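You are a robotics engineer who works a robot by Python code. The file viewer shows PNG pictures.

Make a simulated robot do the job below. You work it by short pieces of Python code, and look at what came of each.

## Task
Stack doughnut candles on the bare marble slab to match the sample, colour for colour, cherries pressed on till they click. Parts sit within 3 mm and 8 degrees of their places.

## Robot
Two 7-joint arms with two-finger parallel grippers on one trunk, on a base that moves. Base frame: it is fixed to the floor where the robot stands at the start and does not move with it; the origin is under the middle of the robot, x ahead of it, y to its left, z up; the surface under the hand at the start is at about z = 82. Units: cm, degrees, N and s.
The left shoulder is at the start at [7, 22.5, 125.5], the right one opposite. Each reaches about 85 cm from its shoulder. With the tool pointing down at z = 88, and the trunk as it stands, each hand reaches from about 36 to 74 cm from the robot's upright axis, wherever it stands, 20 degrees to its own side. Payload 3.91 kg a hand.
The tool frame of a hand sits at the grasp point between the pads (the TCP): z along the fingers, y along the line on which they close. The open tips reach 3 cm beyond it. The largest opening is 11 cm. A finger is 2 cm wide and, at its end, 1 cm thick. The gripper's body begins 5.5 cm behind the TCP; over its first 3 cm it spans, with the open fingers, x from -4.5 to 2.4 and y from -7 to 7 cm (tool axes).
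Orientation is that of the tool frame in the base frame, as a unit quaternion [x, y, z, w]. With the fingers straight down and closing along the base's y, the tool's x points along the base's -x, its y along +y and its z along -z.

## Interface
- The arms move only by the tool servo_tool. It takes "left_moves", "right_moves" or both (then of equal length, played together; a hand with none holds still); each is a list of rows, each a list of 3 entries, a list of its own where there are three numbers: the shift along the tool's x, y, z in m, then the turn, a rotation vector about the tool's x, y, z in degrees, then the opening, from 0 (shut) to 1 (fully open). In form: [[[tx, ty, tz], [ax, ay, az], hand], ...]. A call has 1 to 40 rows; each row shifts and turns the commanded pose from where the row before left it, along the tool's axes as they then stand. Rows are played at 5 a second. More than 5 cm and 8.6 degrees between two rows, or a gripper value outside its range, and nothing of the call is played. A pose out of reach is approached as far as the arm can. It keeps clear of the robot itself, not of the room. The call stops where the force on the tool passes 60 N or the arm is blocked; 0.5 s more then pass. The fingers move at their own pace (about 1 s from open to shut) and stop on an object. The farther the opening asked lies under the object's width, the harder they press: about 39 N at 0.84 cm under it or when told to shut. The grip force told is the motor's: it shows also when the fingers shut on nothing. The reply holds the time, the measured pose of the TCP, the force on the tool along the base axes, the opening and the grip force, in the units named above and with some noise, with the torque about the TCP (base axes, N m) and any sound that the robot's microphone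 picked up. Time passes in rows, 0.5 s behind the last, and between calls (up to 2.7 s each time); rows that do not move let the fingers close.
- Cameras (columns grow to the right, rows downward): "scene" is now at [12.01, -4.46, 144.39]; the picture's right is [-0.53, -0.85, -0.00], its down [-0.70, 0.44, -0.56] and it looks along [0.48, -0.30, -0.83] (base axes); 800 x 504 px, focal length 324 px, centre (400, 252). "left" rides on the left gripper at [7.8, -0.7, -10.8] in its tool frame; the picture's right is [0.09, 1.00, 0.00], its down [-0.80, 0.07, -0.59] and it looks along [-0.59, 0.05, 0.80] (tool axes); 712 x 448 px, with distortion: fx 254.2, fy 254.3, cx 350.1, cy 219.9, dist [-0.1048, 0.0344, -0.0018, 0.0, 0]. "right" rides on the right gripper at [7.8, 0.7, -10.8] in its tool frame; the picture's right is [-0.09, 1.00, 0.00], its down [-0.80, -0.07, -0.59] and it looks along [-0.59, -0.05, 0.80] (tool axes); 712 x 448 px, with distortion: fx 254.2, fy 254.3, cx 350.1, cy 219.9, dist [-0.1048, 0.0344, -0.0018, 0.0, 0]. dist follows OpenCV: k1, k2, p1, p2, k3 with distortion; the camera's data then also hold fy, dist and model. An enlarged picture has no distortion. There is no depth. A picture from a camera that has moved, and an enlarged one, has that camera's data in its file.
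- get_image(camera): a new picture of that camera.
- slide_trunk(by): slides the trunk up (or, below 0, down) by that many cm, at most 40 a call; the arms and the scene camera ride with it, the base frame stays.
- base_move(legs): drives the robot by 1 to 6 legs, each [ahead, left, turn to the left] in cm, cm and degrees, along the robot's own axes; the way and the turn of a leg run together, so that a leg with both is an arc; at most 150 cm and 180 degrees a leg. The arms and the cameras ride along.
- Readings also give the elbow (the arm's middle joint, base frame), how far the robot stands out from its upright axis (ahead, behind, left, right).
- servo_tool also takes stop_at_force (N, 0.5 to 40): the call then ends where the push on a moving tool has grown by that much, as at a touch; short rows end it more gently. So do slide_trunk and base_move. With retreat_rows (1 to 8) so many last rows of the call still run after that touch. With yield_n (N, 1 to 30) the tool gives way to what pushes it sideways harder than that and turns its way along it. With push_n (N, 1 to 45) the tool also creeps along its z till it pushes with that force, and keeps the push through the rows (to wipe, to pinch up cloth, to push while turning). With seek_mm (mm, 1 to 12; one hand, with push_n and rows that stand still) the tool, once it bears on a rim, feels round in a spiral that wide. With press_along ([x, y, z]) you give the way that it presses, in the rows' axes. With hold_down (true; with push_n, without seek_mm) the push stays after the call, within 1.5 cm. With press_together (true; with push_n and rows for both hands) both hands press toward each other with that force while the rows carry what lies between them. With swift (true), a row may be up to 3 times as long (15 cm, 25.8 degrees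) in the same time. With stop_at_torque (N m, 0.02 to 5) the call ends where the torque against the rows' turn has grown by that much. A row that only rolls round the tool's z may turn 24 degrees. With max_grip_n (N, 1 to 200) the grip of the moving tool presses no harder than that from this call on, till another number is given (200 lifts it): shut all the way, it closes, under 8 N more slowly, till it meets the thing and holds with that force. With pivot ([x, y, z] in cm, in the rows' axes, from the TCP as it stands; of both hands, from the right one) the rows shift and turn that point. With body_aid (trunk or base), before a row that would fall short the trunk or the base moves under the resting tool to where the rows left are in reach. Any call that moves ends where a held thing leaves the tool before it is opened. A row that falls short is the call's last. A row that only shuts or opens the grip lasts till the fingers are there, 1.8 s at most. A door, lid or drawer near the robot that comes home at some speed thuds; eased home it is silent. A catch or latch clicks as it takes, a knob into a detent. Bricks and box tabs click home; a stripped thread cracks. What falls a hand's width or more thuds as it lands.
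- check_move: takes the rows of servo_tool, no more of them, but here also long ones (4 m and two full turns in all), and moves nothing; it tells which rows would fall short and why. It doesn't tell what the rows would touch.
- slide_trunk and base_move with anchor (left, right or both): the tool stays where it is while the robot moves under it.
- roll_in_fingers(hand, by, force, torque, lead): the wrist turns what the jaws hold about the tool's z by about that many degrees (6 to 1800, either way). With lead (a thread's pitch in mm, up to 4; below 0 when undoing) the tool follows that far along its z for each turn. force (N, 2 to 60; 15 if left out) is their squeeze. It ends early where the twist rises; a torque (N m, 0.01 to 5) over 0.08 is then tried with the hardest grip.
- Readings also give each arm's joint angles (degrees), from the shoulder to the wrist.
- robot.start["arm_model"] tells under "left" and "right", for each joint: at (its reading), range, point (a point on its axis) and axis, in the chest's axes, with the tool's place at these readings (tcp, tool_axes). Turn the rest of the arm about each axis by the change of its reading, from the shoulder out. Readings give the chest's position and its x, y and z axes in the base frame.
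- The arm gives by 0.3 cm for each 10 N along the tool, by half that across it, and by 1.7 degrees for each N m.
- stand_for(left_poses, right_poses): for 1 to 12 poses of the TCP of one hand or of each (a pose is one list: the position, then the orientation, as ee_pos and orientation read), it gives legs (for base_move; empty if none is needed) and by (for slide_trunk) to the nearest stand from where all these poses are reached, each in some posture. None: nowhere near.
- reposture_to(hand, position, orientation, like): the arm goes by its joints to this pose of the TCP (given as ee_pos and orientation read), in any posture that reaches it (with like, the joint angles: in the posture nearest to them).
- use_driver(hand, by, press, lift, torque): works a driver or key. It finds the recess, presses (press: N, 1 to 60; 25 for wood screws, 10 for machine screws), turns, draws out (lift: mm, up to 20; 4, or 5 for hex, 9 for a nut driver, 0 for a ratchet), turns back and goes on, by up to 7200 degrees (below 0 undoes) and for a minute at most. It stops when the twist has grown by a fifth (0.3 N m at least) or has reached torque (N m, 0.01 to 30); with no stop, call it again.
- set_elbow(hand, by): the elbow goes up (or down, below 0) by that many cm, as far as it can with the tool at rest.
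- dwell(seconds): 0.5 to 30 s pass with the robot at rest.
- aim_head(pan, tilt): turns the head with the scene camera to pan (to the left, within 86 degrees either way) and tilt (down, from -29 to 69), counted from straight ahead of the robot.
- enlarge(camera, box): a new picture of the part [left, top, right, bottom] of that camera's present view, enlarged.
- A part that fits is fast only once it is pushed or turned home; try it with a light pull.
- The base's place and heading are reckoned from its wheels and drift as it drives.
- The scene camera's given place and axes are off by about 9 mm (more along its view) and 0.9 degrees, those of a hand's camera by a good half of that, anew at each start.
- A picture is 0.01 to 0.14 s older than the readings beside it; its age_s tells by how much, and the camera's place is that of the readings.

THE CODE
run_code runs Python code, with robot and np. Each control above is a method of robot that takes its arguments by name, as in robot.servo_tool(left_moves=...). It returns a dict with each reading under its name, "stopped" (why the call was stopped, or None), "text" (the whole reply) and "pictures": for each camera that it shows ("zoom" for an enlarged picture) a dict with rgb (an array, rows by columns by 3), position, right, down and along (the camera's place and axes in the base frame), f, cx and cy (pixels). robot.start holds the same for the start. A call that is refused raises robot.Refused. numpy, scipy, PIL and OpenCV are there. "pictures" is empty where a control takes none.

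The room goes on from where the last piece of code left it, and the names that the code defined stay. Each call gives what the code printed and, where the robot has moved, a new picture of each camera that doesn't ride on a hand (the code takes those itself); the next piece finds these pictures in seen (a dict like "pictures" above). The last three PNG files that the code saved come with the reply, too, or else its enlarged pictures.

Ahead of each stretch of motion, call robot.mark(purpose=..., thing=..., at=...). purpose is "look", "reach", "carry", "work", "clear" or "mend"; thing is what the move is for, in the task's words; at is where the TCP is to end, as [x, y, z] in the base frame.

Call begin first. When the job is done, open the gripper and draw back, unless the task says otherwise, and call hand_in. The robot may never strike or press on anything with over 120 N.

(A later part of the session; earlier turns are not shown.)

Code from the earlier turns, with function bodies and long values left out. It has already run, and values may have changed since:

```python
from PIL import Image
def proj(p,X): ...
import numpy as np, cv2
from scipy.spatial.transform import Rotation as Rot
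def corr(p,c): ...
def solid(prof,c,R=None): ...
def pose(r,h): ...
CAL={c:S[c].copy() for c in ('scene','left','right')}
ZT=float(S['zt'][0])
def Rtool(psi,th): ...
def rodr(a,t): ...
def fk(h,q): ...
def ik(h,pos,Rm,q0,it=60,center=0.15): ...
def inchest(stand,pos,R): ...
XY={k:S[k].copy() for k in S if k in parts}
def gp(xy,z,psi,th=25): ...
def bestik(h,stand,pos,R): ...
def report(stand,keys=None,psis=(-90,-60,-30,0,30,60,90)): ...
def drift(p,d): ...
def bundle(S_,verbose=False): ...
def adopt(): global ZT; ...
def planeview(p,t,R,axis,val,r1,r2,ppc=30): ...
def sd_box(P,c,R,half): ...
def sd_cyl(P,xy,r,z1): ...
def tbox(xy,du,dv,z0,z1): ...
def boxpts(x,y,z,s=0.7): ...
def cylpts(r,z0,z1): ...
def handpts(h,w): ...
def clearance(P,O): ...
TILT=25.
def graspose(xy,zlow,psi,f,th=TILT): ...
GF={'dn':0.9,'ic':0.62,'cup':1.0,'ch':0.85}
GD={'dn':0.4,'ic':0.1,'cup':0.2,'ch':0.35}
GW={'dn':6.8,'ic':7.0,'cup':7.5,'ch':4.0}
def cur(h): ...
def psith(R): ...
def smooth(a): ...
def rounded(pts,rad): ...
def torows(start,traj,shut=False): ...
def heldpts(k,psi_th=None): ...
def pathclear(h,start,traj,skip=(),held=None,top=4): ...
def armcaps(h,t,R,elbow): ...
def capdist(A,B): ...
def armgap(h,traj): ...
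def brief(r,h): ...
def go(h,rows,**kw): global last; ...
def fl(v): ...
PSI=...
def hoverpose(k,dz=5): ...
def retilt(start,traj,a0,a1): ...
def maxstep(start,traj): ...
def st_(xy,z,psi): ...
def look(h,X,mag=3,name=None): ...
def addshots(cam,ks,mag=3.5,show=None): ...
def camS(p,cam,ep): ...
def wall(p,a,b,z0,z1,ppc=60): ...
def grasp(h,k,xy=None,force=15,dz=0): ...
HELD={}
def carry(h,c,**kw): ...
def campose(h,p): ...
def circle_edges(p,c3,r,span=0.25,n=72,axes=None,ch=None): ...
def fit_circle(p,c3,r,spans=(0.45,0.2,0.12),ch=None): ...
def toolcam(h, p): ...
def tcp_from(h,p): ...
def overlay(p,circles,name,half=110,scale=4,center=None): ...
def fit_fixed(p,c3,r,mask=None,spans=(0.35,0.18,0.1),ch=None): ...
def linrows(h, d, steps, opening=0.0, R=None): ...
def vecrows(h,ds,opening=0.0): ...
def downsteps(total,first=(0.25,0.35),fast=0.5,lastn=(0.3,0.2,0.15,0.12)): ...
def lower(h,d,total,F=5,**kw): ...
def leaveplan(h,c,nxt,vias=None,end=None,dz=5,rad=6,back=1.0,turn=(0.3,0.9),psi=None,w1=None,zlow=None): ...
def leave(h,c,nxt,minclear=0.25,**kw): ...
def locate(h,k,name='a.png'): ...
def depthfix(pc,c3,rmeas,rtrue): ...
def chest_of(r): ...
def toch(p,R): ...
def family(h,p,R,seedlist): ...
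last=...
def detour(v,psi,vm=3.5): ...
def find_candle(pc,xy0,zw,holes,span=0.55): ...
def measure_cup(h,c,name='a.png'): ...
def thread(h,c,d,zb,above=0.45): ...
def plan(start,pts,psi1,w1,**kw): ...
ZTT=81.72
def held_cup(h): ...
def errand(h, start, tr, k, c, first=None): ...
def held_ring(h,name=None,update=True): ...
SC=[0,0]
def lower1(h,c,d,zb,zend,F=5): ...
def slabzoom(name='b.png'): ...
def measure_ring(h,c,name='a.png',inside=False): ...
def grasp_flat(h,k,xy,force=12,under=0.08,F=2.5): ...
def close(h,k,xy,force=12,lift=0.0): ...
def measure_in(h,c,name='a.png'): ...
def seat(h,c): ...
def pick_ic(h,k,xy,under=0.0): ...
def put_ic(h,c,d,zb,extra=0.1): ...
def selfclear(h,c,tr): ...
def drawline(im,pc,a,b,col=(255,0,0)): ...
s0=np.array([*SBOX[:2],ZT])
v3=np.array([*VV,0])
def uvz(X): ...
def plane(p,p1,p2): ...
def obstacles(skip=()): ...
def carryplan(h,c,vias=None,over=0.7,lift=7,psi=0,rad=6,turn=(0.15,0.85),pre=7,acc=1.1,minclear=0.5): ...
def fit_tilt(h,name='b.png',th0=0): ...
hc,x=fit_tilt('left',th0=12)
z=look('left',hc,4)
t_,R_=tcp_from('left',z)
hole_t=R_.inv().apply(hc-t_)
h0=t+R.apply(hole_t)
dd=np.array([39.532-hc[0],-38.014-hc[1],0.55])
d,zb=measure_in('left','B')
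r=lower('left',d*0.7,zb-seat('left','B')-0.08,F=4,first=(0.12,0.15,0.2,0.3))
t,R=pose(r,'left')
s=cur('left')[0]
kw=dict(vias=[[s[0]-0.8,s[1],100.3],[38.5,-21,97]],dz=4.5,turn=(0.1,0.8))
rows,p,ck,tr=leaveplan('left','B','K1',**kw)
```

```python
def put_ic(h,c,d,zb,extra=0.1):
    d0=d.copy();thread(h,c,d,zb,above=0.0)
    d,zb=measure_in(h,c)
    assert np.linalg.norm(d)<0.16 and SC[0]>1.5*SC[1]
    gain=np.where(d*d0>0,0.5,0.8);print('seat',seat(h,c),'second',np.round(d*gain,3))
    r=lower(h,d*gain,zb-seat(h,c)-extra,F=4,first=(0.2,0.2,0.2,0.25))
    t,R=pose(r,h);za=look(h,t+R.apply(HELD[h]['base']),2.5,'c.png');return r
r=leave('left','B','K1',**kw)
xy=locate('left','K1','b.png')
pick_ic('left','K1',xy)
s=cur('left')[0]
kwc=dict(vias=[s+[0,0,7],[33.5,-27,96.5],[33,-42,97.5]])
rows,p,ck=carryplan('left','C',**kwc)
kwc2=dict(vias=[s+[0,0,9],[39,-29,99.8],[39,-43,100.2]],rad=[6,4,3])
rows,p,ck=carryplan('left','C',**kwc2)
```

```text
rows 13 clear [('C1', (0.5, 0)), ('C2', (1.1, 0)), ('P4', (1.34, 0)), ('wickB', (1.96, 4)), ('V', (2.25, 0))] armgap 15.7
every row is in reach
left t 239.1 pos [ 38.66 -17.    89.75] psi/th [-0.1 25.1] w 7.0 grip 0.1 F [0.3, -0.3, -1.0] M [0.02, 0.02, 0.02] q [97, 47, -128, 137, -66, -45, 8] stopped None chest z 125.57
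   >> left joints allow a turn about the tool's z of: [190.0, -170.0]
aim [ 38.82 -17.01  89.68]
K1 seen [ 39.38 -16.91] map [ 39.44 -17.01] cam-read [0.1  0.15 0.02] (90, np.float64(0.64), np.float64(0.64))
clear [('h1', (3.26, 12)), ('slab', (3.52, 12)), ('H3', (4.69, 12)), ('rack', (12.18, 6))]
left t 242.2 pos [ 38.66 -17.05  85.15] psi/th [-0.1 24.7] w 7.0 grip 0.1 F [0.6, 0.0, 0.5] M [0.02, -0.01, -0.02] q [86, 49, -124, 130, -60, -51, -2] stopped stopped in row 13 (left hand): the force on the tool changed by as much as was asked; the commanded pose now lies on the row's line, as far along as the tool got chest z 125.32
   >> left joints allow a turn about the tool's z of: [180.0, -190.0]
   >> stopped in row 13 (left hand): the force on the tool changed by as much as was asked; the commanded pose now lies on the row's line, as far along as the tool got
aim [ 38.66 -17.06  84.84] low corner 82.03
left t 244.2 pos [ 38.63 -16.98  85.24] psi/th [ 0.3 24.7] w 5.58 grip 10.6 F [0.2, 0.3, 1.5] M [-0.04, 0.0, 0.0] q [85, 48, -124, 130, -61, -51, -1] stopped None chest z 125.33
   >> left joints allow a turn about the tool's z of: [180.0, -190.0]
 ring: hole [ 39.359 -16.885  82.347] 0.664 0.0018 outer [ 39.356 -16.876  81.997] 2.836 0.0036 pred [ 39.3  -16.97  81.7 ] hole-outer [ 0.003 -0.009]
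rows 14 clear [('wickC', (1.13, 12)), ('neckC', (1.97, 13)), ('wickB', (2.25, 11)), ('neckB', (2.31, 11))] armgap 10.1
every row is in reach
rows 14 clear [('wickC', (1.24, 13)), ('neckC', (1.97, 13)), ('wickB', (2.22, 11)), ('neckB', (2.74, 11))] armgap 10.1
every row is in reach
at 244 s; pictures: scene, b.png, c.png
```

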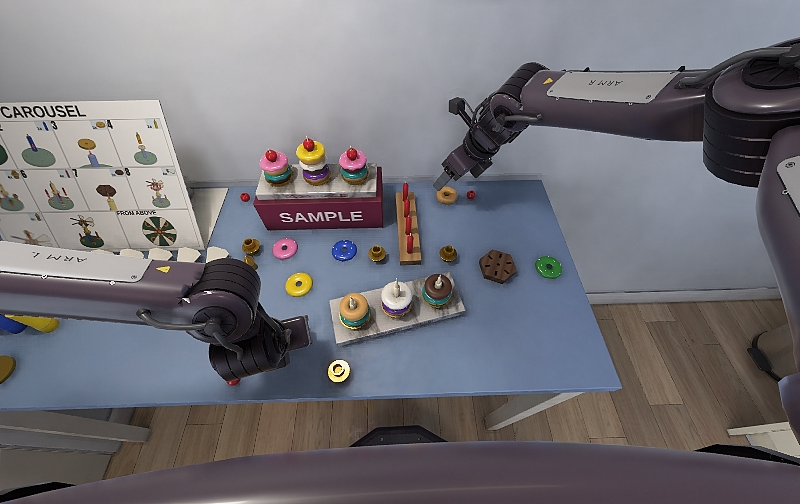

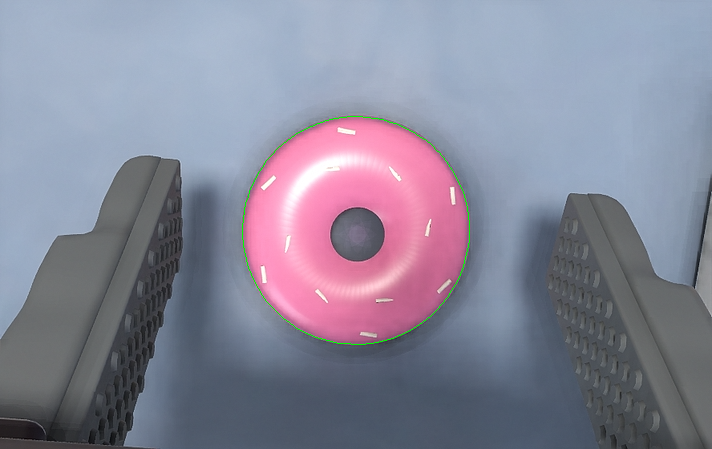

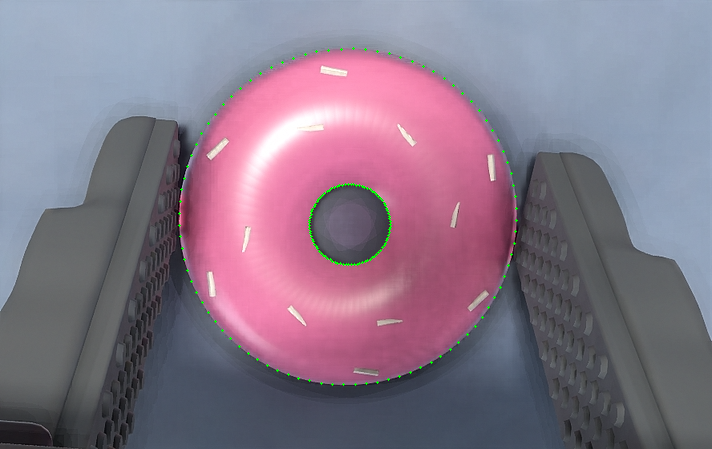

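```python
r=carry('left','C',**kwc2)
d,zb=measure_ring('left','C')
assert np.linalg.norm(d)<0.45 and SC[0]>1.5*SC[1]
print(robot.check_move(left_moves=vecrows('left',[[0,0,-1]]*5))['text'])
```

```text
rows 14 clear [('wickC', (1.24, 13)), ('neckC', (1.97, 13)), ('wickB', (2.22, 11)), ('neckB', (2.74, 11))] armgap 10.1
every row is in reach
left t 248.0 pos [ 38.92 -46.24  96.09] psi/th [-0.3 25.2] w 5.58 grip 9.9 F [0.0, 0.0, 0.4] M [0.03, 0.02, -0.03] q [112, -15, -116, 98, -70, -4, 34] stopped None chest z 125.21
   >> left joints allow a turn about the tool's z of: [40.0, -140.0]
aim [ 38.81 -46.14  96.  ]
 ring: hole [ 39.676 -46.223  93.236] 0.662 0.0014 outer [ 39.68  -46.222  92.886] 2.838 0.0043 pred [ 39.68 -46.23  92.59] hole-outer [-0.004 -0.001]
axis [ 39.675 -46.221] 0.664 0.001 candle [ 39.54  -46.157] 17.2 7.4 cam-read [0.03 0.05 0.01] offset [-0.134  0.065] bottom z 92.58
every row is in reach
at 248 s; pictures: scene, b.png, a.png
```

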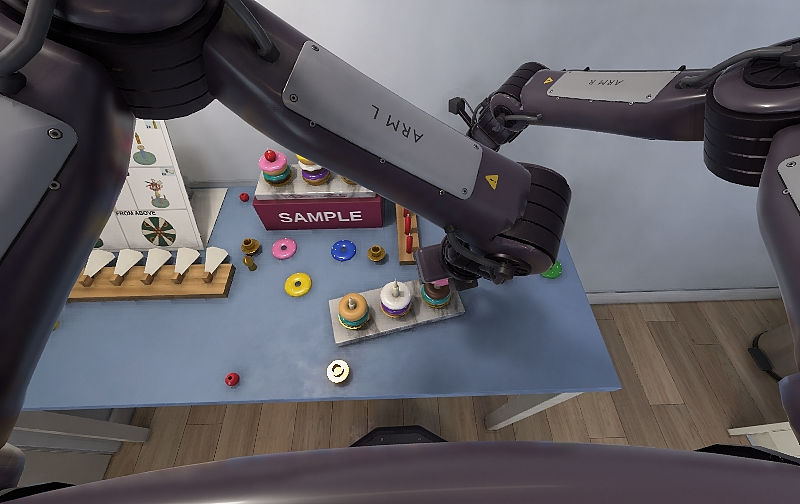

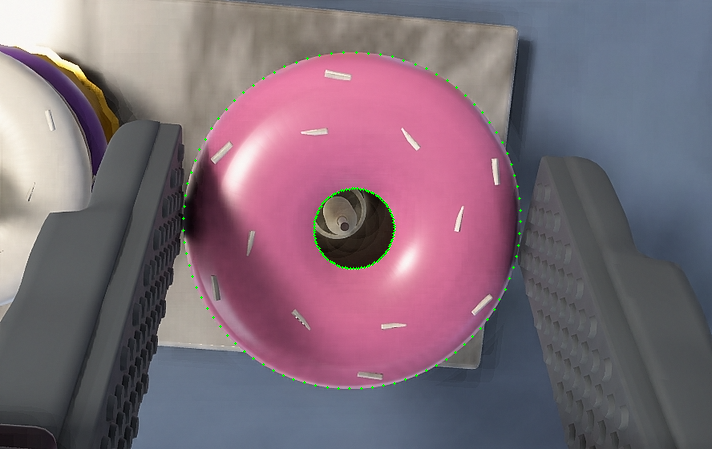

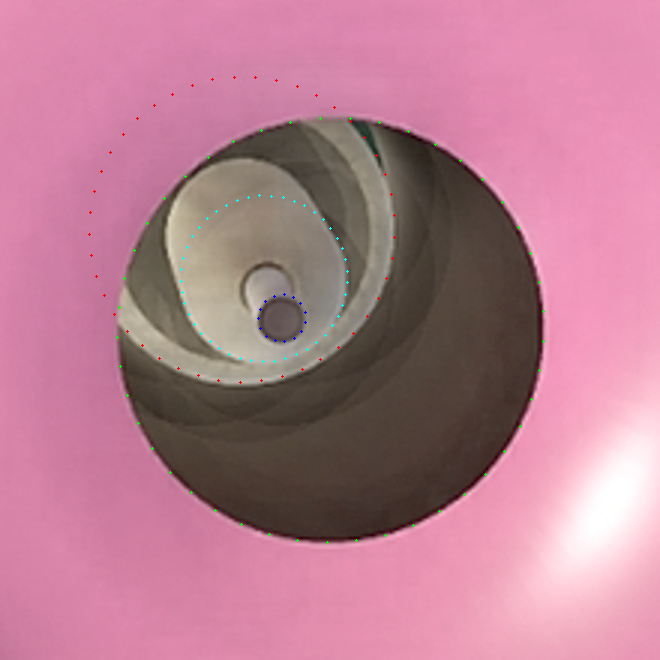

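```python
r=put_ic('left','C',d,zb);hc2,x=fit_tilt('left')
for psi in (0,10,20,30,40):
    g=graspose(XY['K2'],ZTT+0.25,psi,GF['ic']);print(psi,sorted((round(float(v),1),k) for k,v in clearance(g+Rtool(psi,TILT).apply(handpts('left',7.0)),obstacles(('K2',))).items())[:4])
s=cur('left')[0];PSI['K2']=30
kw=dict(vias=[[s[0]-0.3,s[1],100.6],[54,-23,98.5]],dz=4.5,rad=[5,6])
rows,p,ck,tr=leaveplan('left','C','K2',**kw);print(selfclear('left','C',tr));errand('left',cur('left'),tr,'K2','A')
```

```text
left t 249.1 pos [ 38.63 -46.1   92.35] psi/th [-0.2 25.2] w 5.58 grip 9.8 F [-1.1, -0.4, 1.0] M [-0.02, 0.0, 0.03] q [107, -17, -119, 96, -69, -9, 34] stopped None chest z 125.16
   >> left joints allow a turn about the tool's z of: [30.0, -140.0]
hole shift [ 0.002 -0.003] 71 candle [ 39.455 -46.184] 17.6 7.5 cam-read [-0.03 -0.06  0.01] offset [0.133 0.001] bottom z 88.84
seat 87.77 second [0.106 0.   ]
left t 251.2 pos [ 38.8  -46.11  91.29] psi/th [-0.3 25.2] w 5.58 grip 10.0 F [-1.1, 0.3, 0.1] M [-0.01, 0.03, -0.01] q [103, -16, -118, 95, -71, -12, 32] stopped None chest z 125.27
   >> left joints allow a turn about the tool's z of: [40.0, -140.0]
bottom now [ 39.53 -46.15  87.78]
pitch(front down +) [0.285 0.006 0.015] res 0.87 hole [ 39.492 -46.037  88.674] n [ 0. -0.  1.]
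0 [(-0.1, 'h4'), (1.0, 'fin'), (2.7, 'sbox'), (3.7, 'sslab')]
10 [(0.2, 'h4'), (1.4, 'fin'), (2.0, 'sbox'), (3.0, 'sslab')]
20 [(0.5, 'h4'), (1.5, 'sbox'), (1.6, 'fin'), (2.5, 'sslab')]
30 [(1.0, 'h4'), (1.0, 'sbox'), (1.6, 'fin'), (2.0, 'sslab')]
40 [(0.7, 'sbox'), (1.7, 'fin'), (1.7, 'sslab'), (1.8, 'h4')]
rows 16 clear [('C2', (0.63, 0)), ('sbox', (1.04, 14)), ('W', (1.15, 0)), ('C1', (1.22, 0)), ('h4', (2.02, 14))] armgap 10.4
every row is in reach
0.39
errand K2 15 30 every row is in reach
at 251 s; pictures: scene, a.png, c.png, b.png
```

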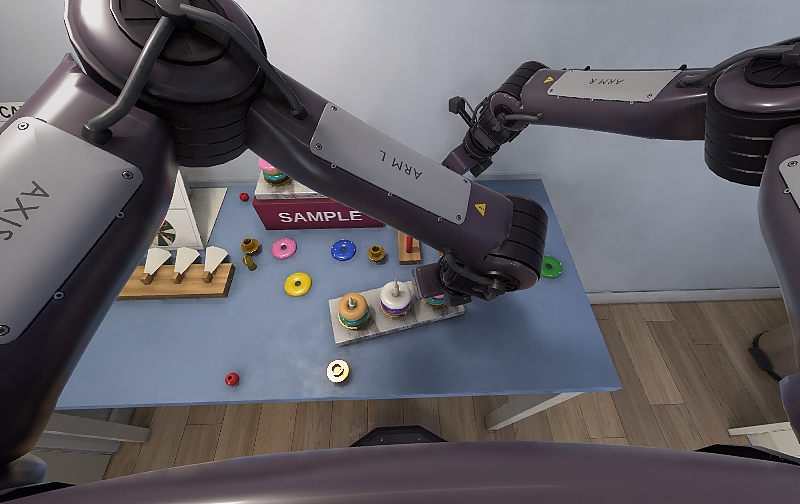

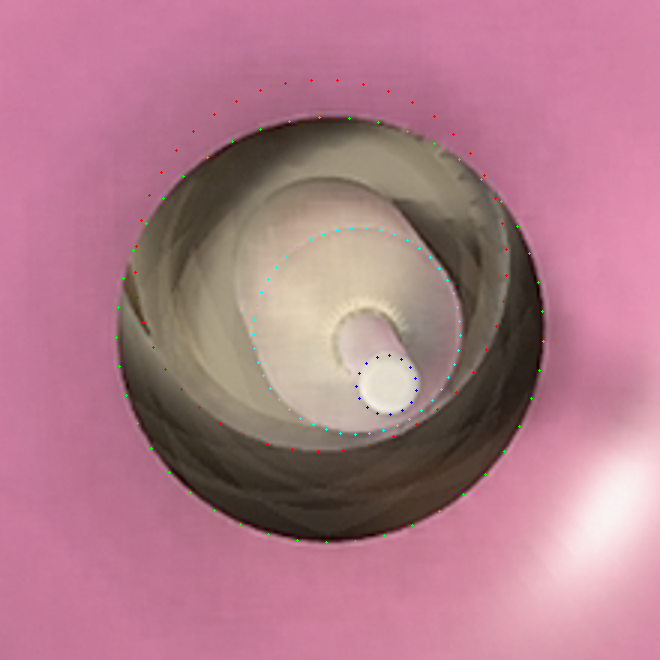

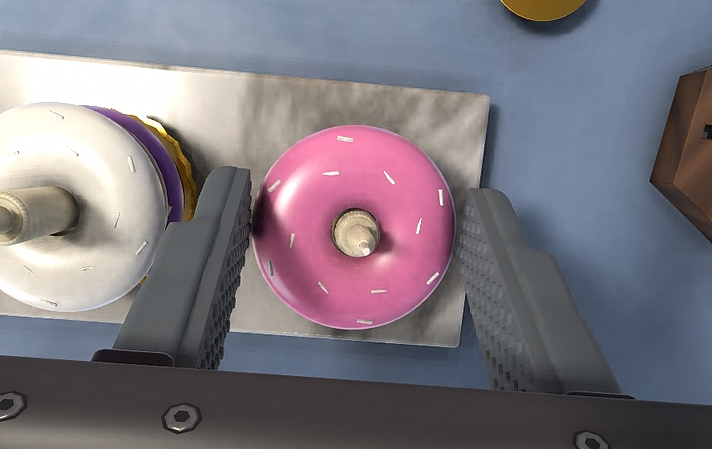

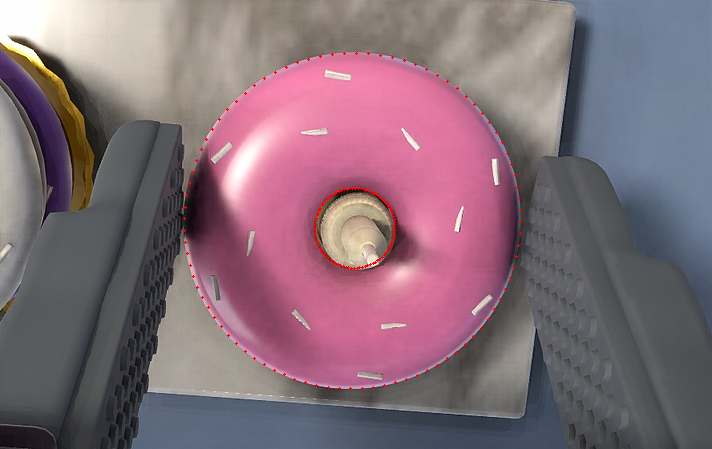

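```python
r=leave('left','C','K2',**kw)
xy=locate('left','K2','a.png')
z=look('left',[*XY['K2'],ZT],1.6);pc=corr(z,CAL['left']);im=z['rgb'].astype('uint8').copy()
for c_,zz,rr_ in (([61.4,-10.8],ZTT+1.9,2.0),([61.4,-10.8],ZTT+3.7,1.0),([56.8,-10.8],ZTT+3,1.0)):
    for q in proj(pc,solid([[rr_,zz]],[*c_,0])): cv2.circle(im,tuple(int(x) for x in q),1,(255,0,0),-1)
drawline(im,pc,s0,s0-v3*14,(0,255,0));Image.fromarray(im).save('b.png');zz=slabzoom('c.png')
```

```text
rows 16 clear [('C2', (0.63, 0)), ('sbox', (1.04, 14)), ('W', (1.15, 0)), ('C1', (1.22, 0)), ('h4', (2.02, 14))] armgap 10.4
every row is in reach
left t 255.9 pos [ 59.47 -17.91  89.84] psi/th [30.1 24.9] w 6.98 grip 0.0 F [0.3, -0.1, -0.4] M [-0.01, 0.01, 0.03] q [100, 30, -125, 93, -66, -17, 15] stopped None chest z 125.3
   >> left joints allow a turn about the tool's z of: [190.0, -170.0]
aim [ 59.59 -18.06  89.68]
K2 seen [ 60.03 -17.79] map [ 60.13 -17.75] cam-read [ 0.01 -0.11  0.01] (90, np.float64(-0.08), np.float64(0.36))
at 256 s; pictures: scene, a.png, b.png, c.png
```

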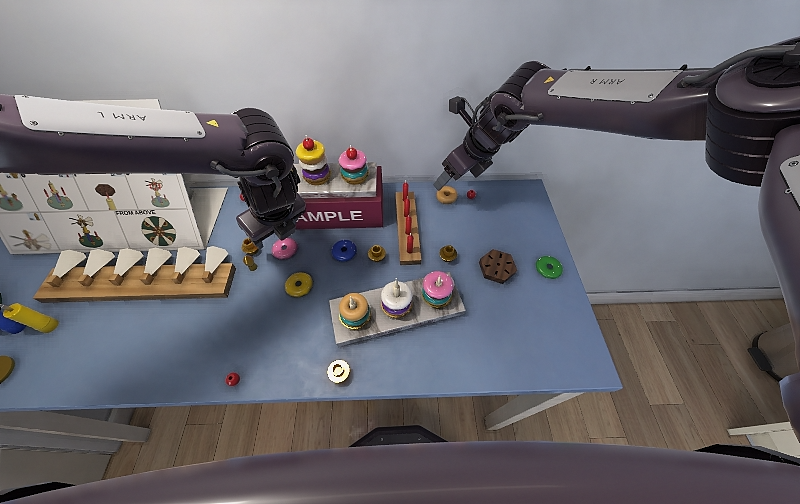

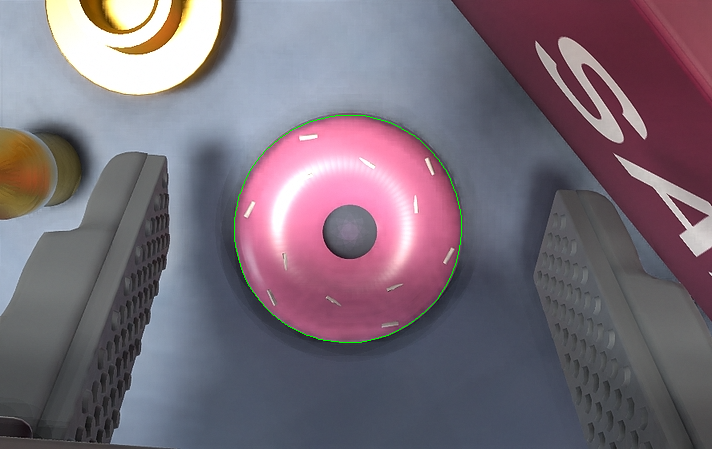

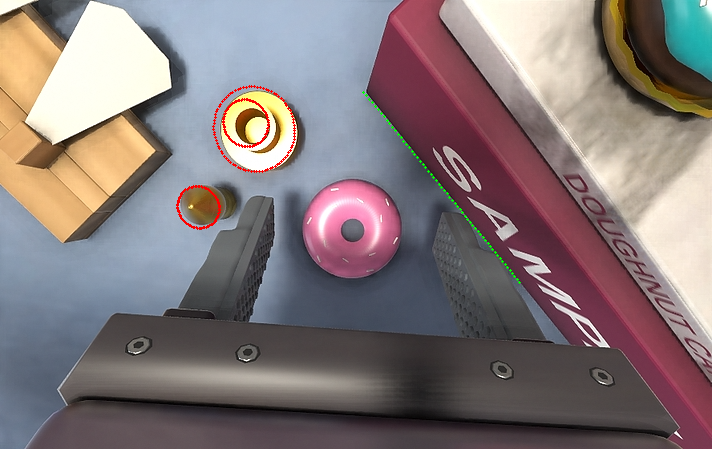

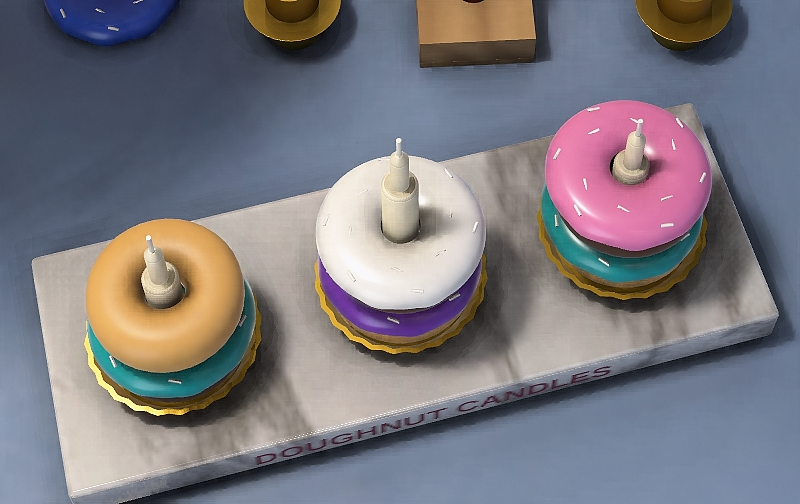

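```python
pick_ic('left','K2',xy)
s=cur('left')[0]
r=carry('left','A',vias=[s+[-0.5,0,7],[41.5,-28.5,98.5]],turn=(0.2,0.85),acc=0.8)
d,zb=measure_ring('left','A')
```

```text
clear [('h4', (1.08, 12)), ('sbox', (1.16, 12)), ('fin', (1.52, 6)), ('sslab', (2.16, 12))]
left t 258.9 pos [ 59.6  -17.96  85.08] psi/th [30.3 25.1] w 6.98 grip 0.1 F [-0.4, 0.9, -0.1] M [-0.03, 0.0, 0.02] q [92, 30, -123, 87, -62, -22, 11] stopped stopped in row 12 (left hand): the force on the tool changed by as much as was asked; the commanded pose now lies on the row's line, as far along as the tool got chest z 125.54
   >> left joints allow a turn about the tool's z of: [190.0, -180.0]
   >> stopped in row 12 (left hand): the force on the tool changed by as much as was asked; the commanded pose now lies on the row's line, as far along as the tool got
aim [ 59.48 -17.99  84.84] low corner 81.96
left t 260.4 pos [ 59.59 -18.    85.1 ] psi/th [30.2 25. ] w 5.38 grip 10.5 F [-0.4, 0.4, 0.4] M [-0.04, -0.05, 0.0] q [92, 30, -123, 88, -62, -22, 11] stopped None chest z 125.55
   >> left joints allow a turn about the tool's z of: [190.0, -180.0]
 ring: hole [ 60.08  -17.736  82.567] 0.658 0.0011 outer [ 60.08  -17.737  82.217] 2.812 0.0039 pred [ 59.99 -17.68  81.92] hole-outer [0.    0.001]
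rows 13 clear [('wickA', (1.22, 12)), ('h4', (1.34, 0)), ('sbox', (1.61, 0)), ('neckA', (1.88, 12))] armgap 23.4
every row is in reach
left t 263.5 pos [ 38.77 -30.22  95.8 ] psi/th [-0.1 25.2] w 5.38 grip 10.8 F [-0.2, 0.3, -1.3] M [0.0, 0.04, 0.0] q [112, 11, -120, 128, -73, -18, 36] stopped None chest z 125.61
   >> left joints allow a turn about the tool's z of: [220.0, -140.0]
aim [ 38.99 -30.15  95.87]
 ring: hole [ 39.55  -30.259  93.119] 0.657 0.0016 outer [ 39.553 -30.255  92.769] 2.808 0.006 pred [ 39.56 -30.25  92.47] hole-outer [-0.002 -0.004]
axis [ 39.55  -30.257] 0.657 0.0009 candle [ 39.68  -30.157] 12.1 6.3 cam-read [ 0.19 -0.04  0.05] offset [0.13 0.1 ] bottom z 92.45
at 263 s; pictures: scene, c.png, b.png, a.png
```

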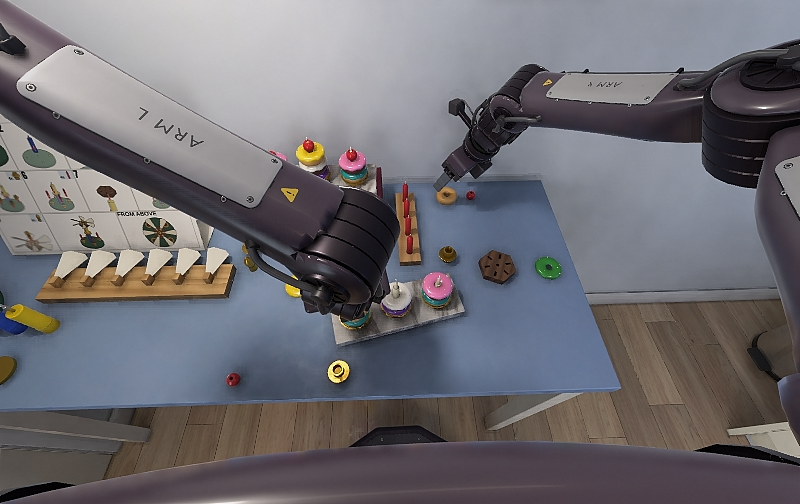

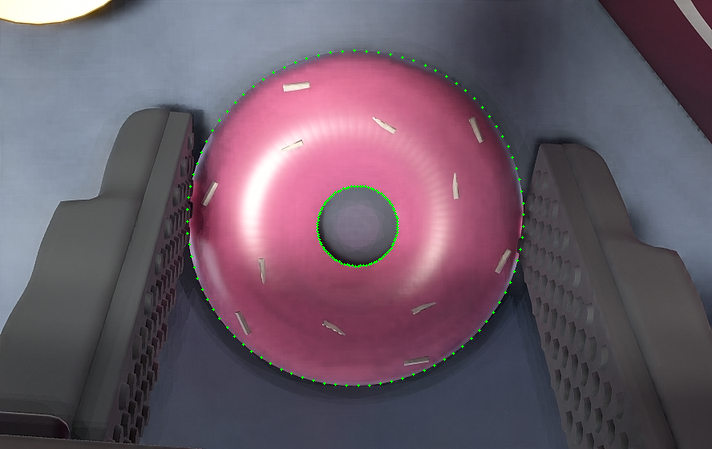

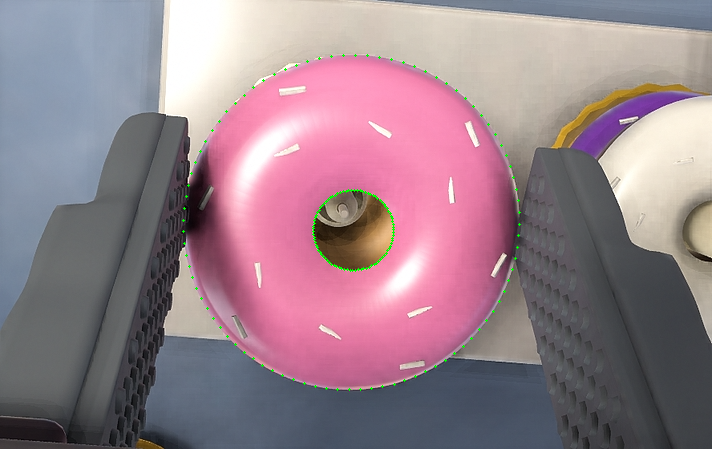

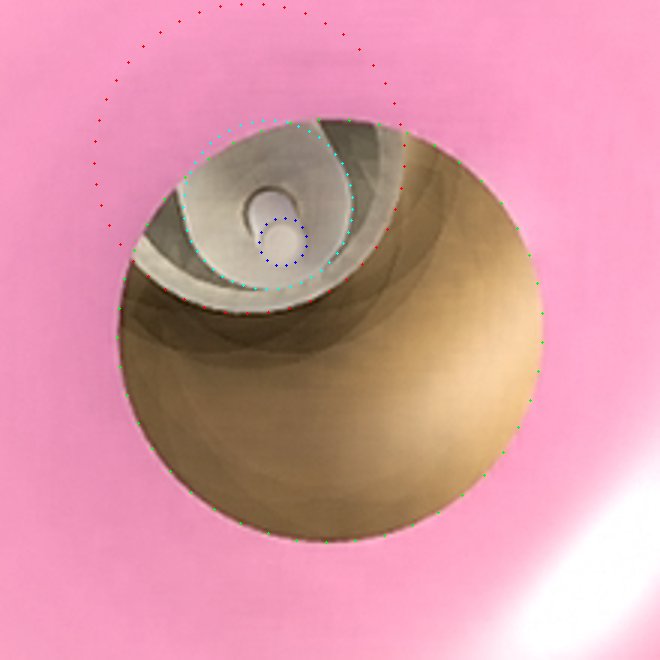

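```python
r=put_ic('left','A',d*0.7,zb);hc2,x=fit_tilt('left')
s=cur('left')[0];PSI['Y']=0
kw=dict(vias=[[s[0]-0.2,s[1],97.6],[48,-21,96.5]],dz=4.5,rad=[3.5,4])
rows,p,ck,tr=leaveplan('left','A','Y',**kw);print(selfclear('left','A',tr));errand('left',cur('left'),tr,'Y','B')
```

```text
left t 264.7 pos [ 38.9  -30.05  92.4 ] psi/th [-0.3 25.2] w 5.38 grip 11.1 F [0.5, 0.1, 0.5] M [0.02, 0.0, -0.03] q [107, 10, -124, 125, -70, -24, 35] stopped None chest z 125.61
   >> left joints allow a turn about the tool's z of: [220.0, -140.0]
hole shift [ 0.003 -0.003] 70 candle [ 39.494 -30.081] 19.1 7.5 cam-read [-0.02  0.   -0.05] offset [ 0.029 -0.03 ] bottom z 89.0
seat 87.77 second [ 0.014 -0.024]
left t 266.5 pos [ 38.86 -30.23  91.27] psi/th [-0.1 25.4] w 5.38 grip 10.9 F [0.5, -0.7, 3.1] M [-0.08, 0.01, 0.03] q [105, 9, -125, 124, -69, -26, 35] stopped None chest z 125.62
   >> left joints allow a turn about the tool's z of: [210.0, -140.0]
bottom now [ 39.46 -30.24  87.89]
pitch(front down +) [-1.579 -0.     0.003] res 0.78 hole [ 39.559 -30.16   88.668] n [-0.03  0.    1.  ]
rows 11 clear [('P4', (0.53, 0)), ('W', (1.06, 0)), ('C1', (1.13, 0)), ('T1', (2.38, 0)), ('stemA', (2.5, 0))] armgap 23.6
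every row is in reach
0.39
errand Y 10 25 every row is in reach
at 267 s; pictures: scene, a.png, c.png, b.png
```

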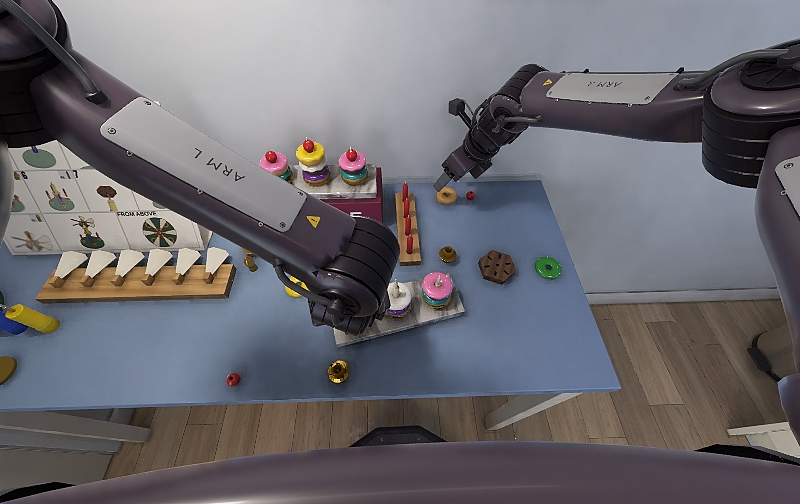

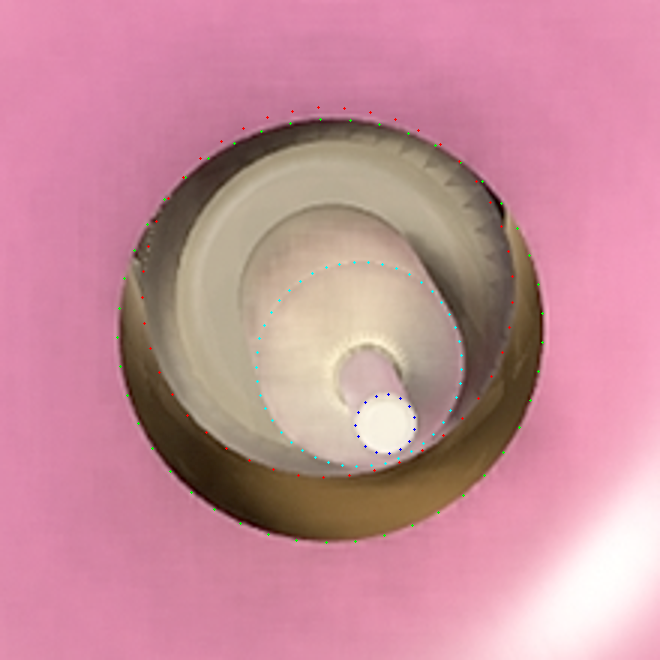

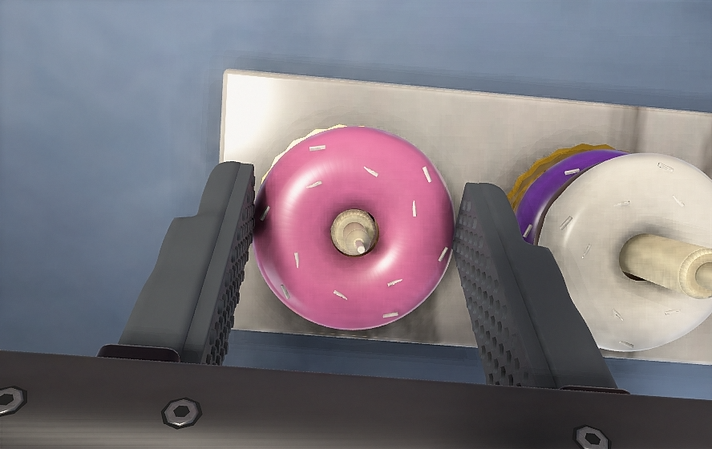

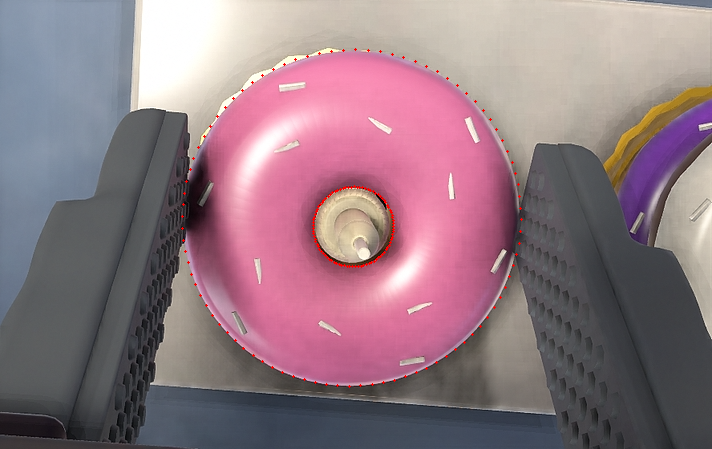

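```python
r=leave('left','A','Y',**kw)
xy=locate('right','P3','c.png')
r=grasp('right','P3',xy);assert 4.8<r['right_width']<5.3
held_ring('right')
s=cur('right')[0]
r=carry('right','B',vias=[s+[-1,0,8],[44,-43,100.5]],turn=(0.2,0.85))
d,zb=measure_ring('right','B')
```

```text
rows 11 clear [('P4', (0.53, 0)), ('W', (1.06, 0)), ('C1', (1.13, 0)), ('T1', (2.38, 0)), ('stemA', (2.5, 0))] armgap 23.6
every row is in reach
left t 269.6 pos [ 49.6  -19.85  89.46] psi/th [-0.2 24.7] w 7.0 grip 0.1 F [0.2, -0.1, -0.2] M [-0.03, -0.01, 0.0] q [100, 42, -125, 118, -58, -31, -8] stopped None chest z 125.45
   >> left joints allow a turn about the tool's z of: [170.0, -190.0]
aim [ 49.53 -19.95  89.68]
P3 seen [ 65.21 -57.8 ] map [ 65.38 -57.72] cam-read [ 0.14 -0.04 -0.01] (90, np.float64(0.17), np.float64(0.17))
clear [('H1', (1.03, 5)), ('wall', (1.59, 0)), ('rrack', (3.3, 4)), ('h3', (8.59, 5))]
right t 273.5 pos [ 64.34 -58.09  85.54] psi/th [29.9 24.7] w 4.91 grip 14.8 F [-0.2, -0.3, 0.6] M [0.0, 0.04, 0.01] q [88, 20, -126, 54, -32, 18, -84] stopped None chest z 125.46
   >> right joints allow a turn about the tool's z of: [360.0, -100.0]
aim [ 64.33 -58.19  85.39]
 ring: hole [ 65.034 -57.604  82.716] 0.649 0.0043 outer [ 64.987 -57.603  82.716] 2.636 0.0051 pred [ 65.04 -57.73  81.65] hole-outer [ 0.047 -0.001]
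rows 14 clear [('wickB', (1.04, 12)), ('H1', (1.46, 0)), ('neckB', (1.79, 13)), ('wall', (1.84, 0))] armgap 6.2
every row is in reach
right t 277.1 pos [ 38.53 -38.15  98.45] psi/th [ 0.2 25.4] w 4.91 grip 14.5 F [0.0, -0.5, -0.7] M [0.03, 0.01, 0.0] q [107, 16, -110, 126, -71, -20, 5] stopped None chest z 125.34
   >> right joints allow a turn about the tool's z of: [170.0, -190.0]
aim [ 38.54 -38.18  98.72]
 ring: hole [ 39.345 -38.088  95.787] 0.656 0.0067 outer [ 39.317 -38.061  95.787] 2.625 0.0055 pred [ 39.37 -38.1   94.72] hole-outer [ 0.027 -0.027]
axis [ 39.331 -38.074] 0.657 0.0049 candle [ 39.411 -38.081] 19.9 8.0 cam-read [-0.07  0.03  0.08] offset [ 0.08  -0.007] bottom z 94.68
at 277 s; pictures: scene, c.png, b.png, a.png
```

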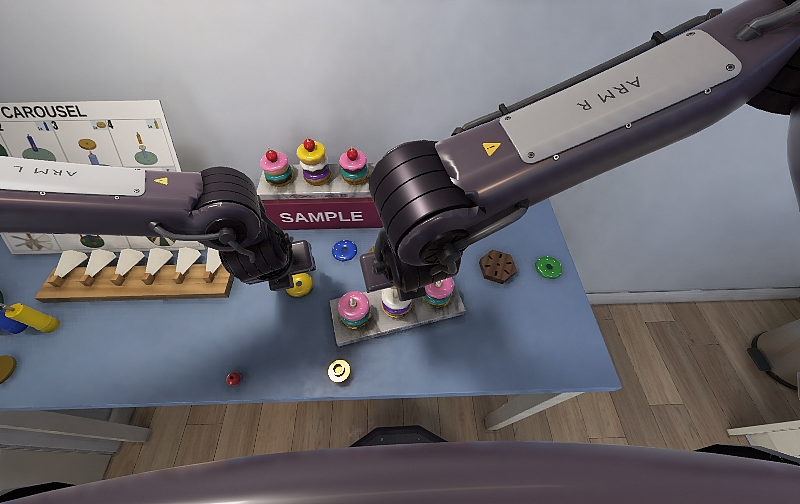

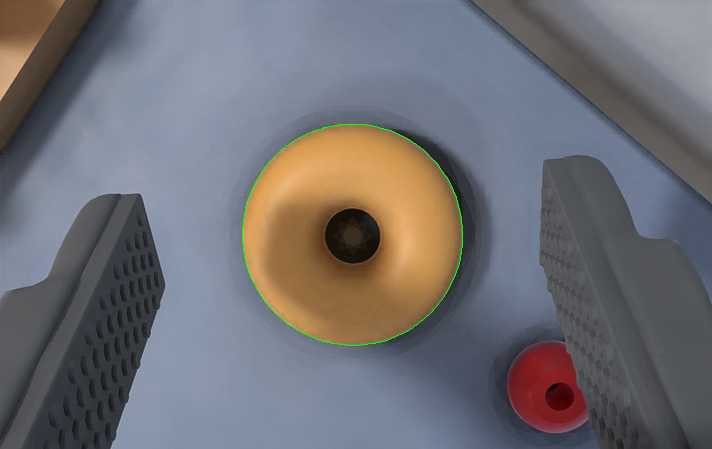

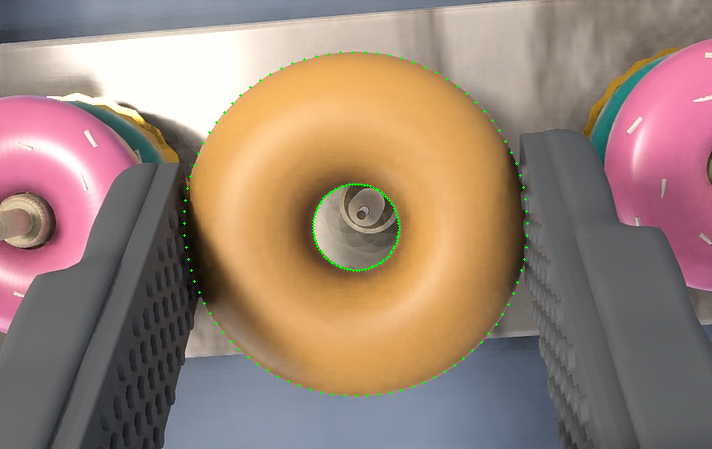

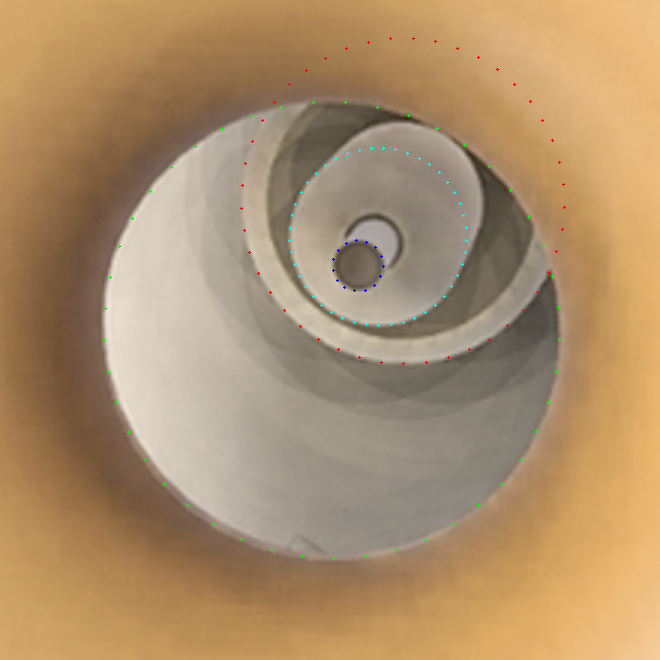

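```python
r=lower1('right','B',d*0.8,zb,seat('right','B')-0.03)
GD['ch']=0.6;GF['ch']=0.9;GW['ch']=3.8
s=cur('right')[0];PSI['H1']=0
kw=dict(vias=[[s[0]-0.3,s[1],100.3],[59,-60,96.5]],dz=4,rad=[4,6])
rows,p,ck,tr=leaveplan('right','B','H1',**kw);print(selfclear('right','B',tr),[w for p_,R_,w in tr]);errand('right',cur('right'),tr,'H1','C')
```

```text
right t 280.4 pos [ 38.53 -38.3   92.59] psi/th [ 0.2 25.4] w 4.91 grip 14.3 F [-0.5, 0.8, -0.1] M [0.03, -0.01, 0.02] q [100, 14, -116, 121, -65, -29, 1] stopped None chest z 125.34
   >> right joints allow a turn about the tool's z of: [180.0, -190.0]
bottom now [ 39.4  -38.25  88.78] aimed 88.84
rows 16 clear [('W', (1.26, 0)), ('C1', (1.42, 0)), ('K1', (1.66, 0)), ('wall', (1.71, 14)), ('C2', (1.8, 0))] armgap 7.0
every row is in reach
0.46 [6.2, 6.2, 6.2, 6.2, 6.2, 6.2, 6.2, 3.8, 3.8, 3.8, 3.8, 3.8, 3.8, 3.8, 3.8]
errand H1 15 32 every row is in reach
at 280 s; pictures: scene, c.png
```

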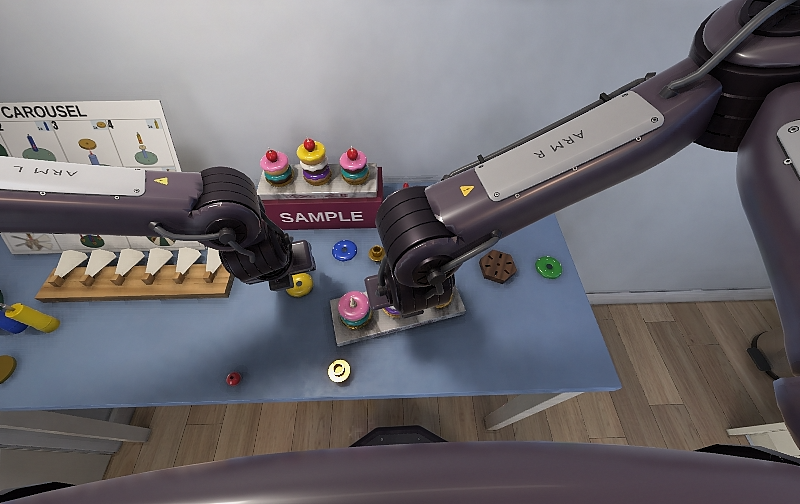

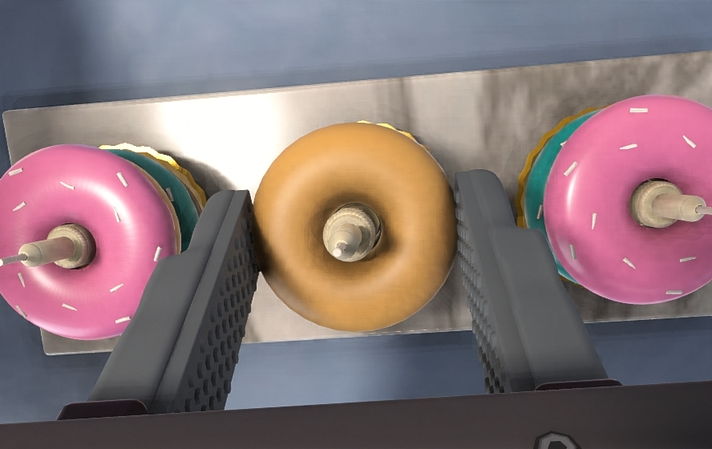

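```python
r=leave('right','B','H1',**kw)
xy=locate('left','Y','b.png')
pick_ic('left','Y',xy)
s=cur('left')[0]
r=carry('left','B',vias=[s+[0,0,8],[41.5,-34,100.5]])
d,zb=measure_ring('left','B')
```

```text
rows 16 clear [('W', (1.26, 0)), ('C1', (1.42, 0)), ('K1', (1.66, 0)), ('wall', (1.71, 14)), ('C2', (1.8, 0))] armgap 7.0
every row is in reach
right t 285.0 pos [ 63.32 -63.76  89.91] psi/th [ 0.2 25.2] w 3.8 grip 0.0 F [-0.8, 0.6, 0.3] M [-0.02, 0.01, 0.01] q [94, 28, -123, 65, -40, 3, -59] stopped None chest z 125.38
   >> right joints allow a turn about the tool's z of: [360.0, -130.0]
aim [ 63.28 -63.68  89.68]
Y seen [ 50.06 -19.77] map [ 50.15 -19.95] cam-read [0.1  0.29 0.04] (90, np.float64(0.56), np.float64(0.56))
clear [('K2', (3.57, 12)), ('P4', (3.65, 12)), ('slab', (4.07, 12)), ('T1', (4.17, 12))]
left t 288.1 pos [ 49.23 -20.03  85.21] psi/th [ 0.4 25.1] w 7.0 grip 0.2 F [-0.9, 0.1, 0.1] M [0.01, -0.01, -0.01] q [91, 42, -124, 113, -54, -37, -12] stopped stopped in row 13 (left hand): the force on the tool changed by as much as was asked; the commanded pose now lies on the row's line, as far along as the tool got chest z 125.58
   >> left joints allow a turn about the tool's z of: [170.0, -200.0]
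   >> stopped in row 13 (left hand): the force on the tool changed by as much as was asked; the commanded pose now lies on the row's line, as far along as the tool got
aim [ 49.34 -20.06  84.84] low corner 82.09
left t 289.9 pos [ 49.28 -20.04  85.23] psi/th [ 0.2 24.8] w 5.44 grip 10.9 F [-0.1, 0.0, -0.6] M [0.01, -0.02, -0.02] q [91, 42, -124, 113, -54, -36, -12] stopped None chest z 125.59
   >> left joints allow a turn about the tool's z of: [170.0, -200.0]
 ring: hole [ 50.114 -20.013  82.308] 0.662 0.0012 outer [ 50.109 -20.013  81.958] 2.829 0.0038 pred [ 50.22 -20.04  81.66] hole-outer [0.006 0.   ]
rows 11 clear [('wickB', (1.25, 9)), ('neckB', (2.0, 10)), ('K2', (3.72, 0)), ('wickA', (3.76, 6))] armgap 17.6
every row is in reach
left t 293.3 pos [ 39.03 -38.15  98.33] psi/th [ 0.1 25.2] w 5.44 grip 10.2 F [-0.2, 0.2, -0.1] M [0.02, -0.03, -0.01] q [115, -1, -115, 116, -72, -8, 37] stopped None chest z 125.71
   >> left joints allow a turn about the tool's z of: [170.0, -140.0]
aim [ 38.96 -38.14  98.42]
 ring: hole [ 39.605 -38.018  95.452] 0.661 0.0019 outer [ 39.605 -38.029  95.102] 2.829 0.0074 pred [ 39.61 -38.02  94.8 ] hole-outer [-0.     0.011]
axis [ 39.606 -38.019] 0.662 0.0011 candle [ 39.495 -38.029] 12.6 7.5 cam-read [-0.01  0.16 -0.02] offset [-0.111 -0.01 ] bottom z 94.81
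at 293 s; pictures: scene, c.png, b.png, a.png
```

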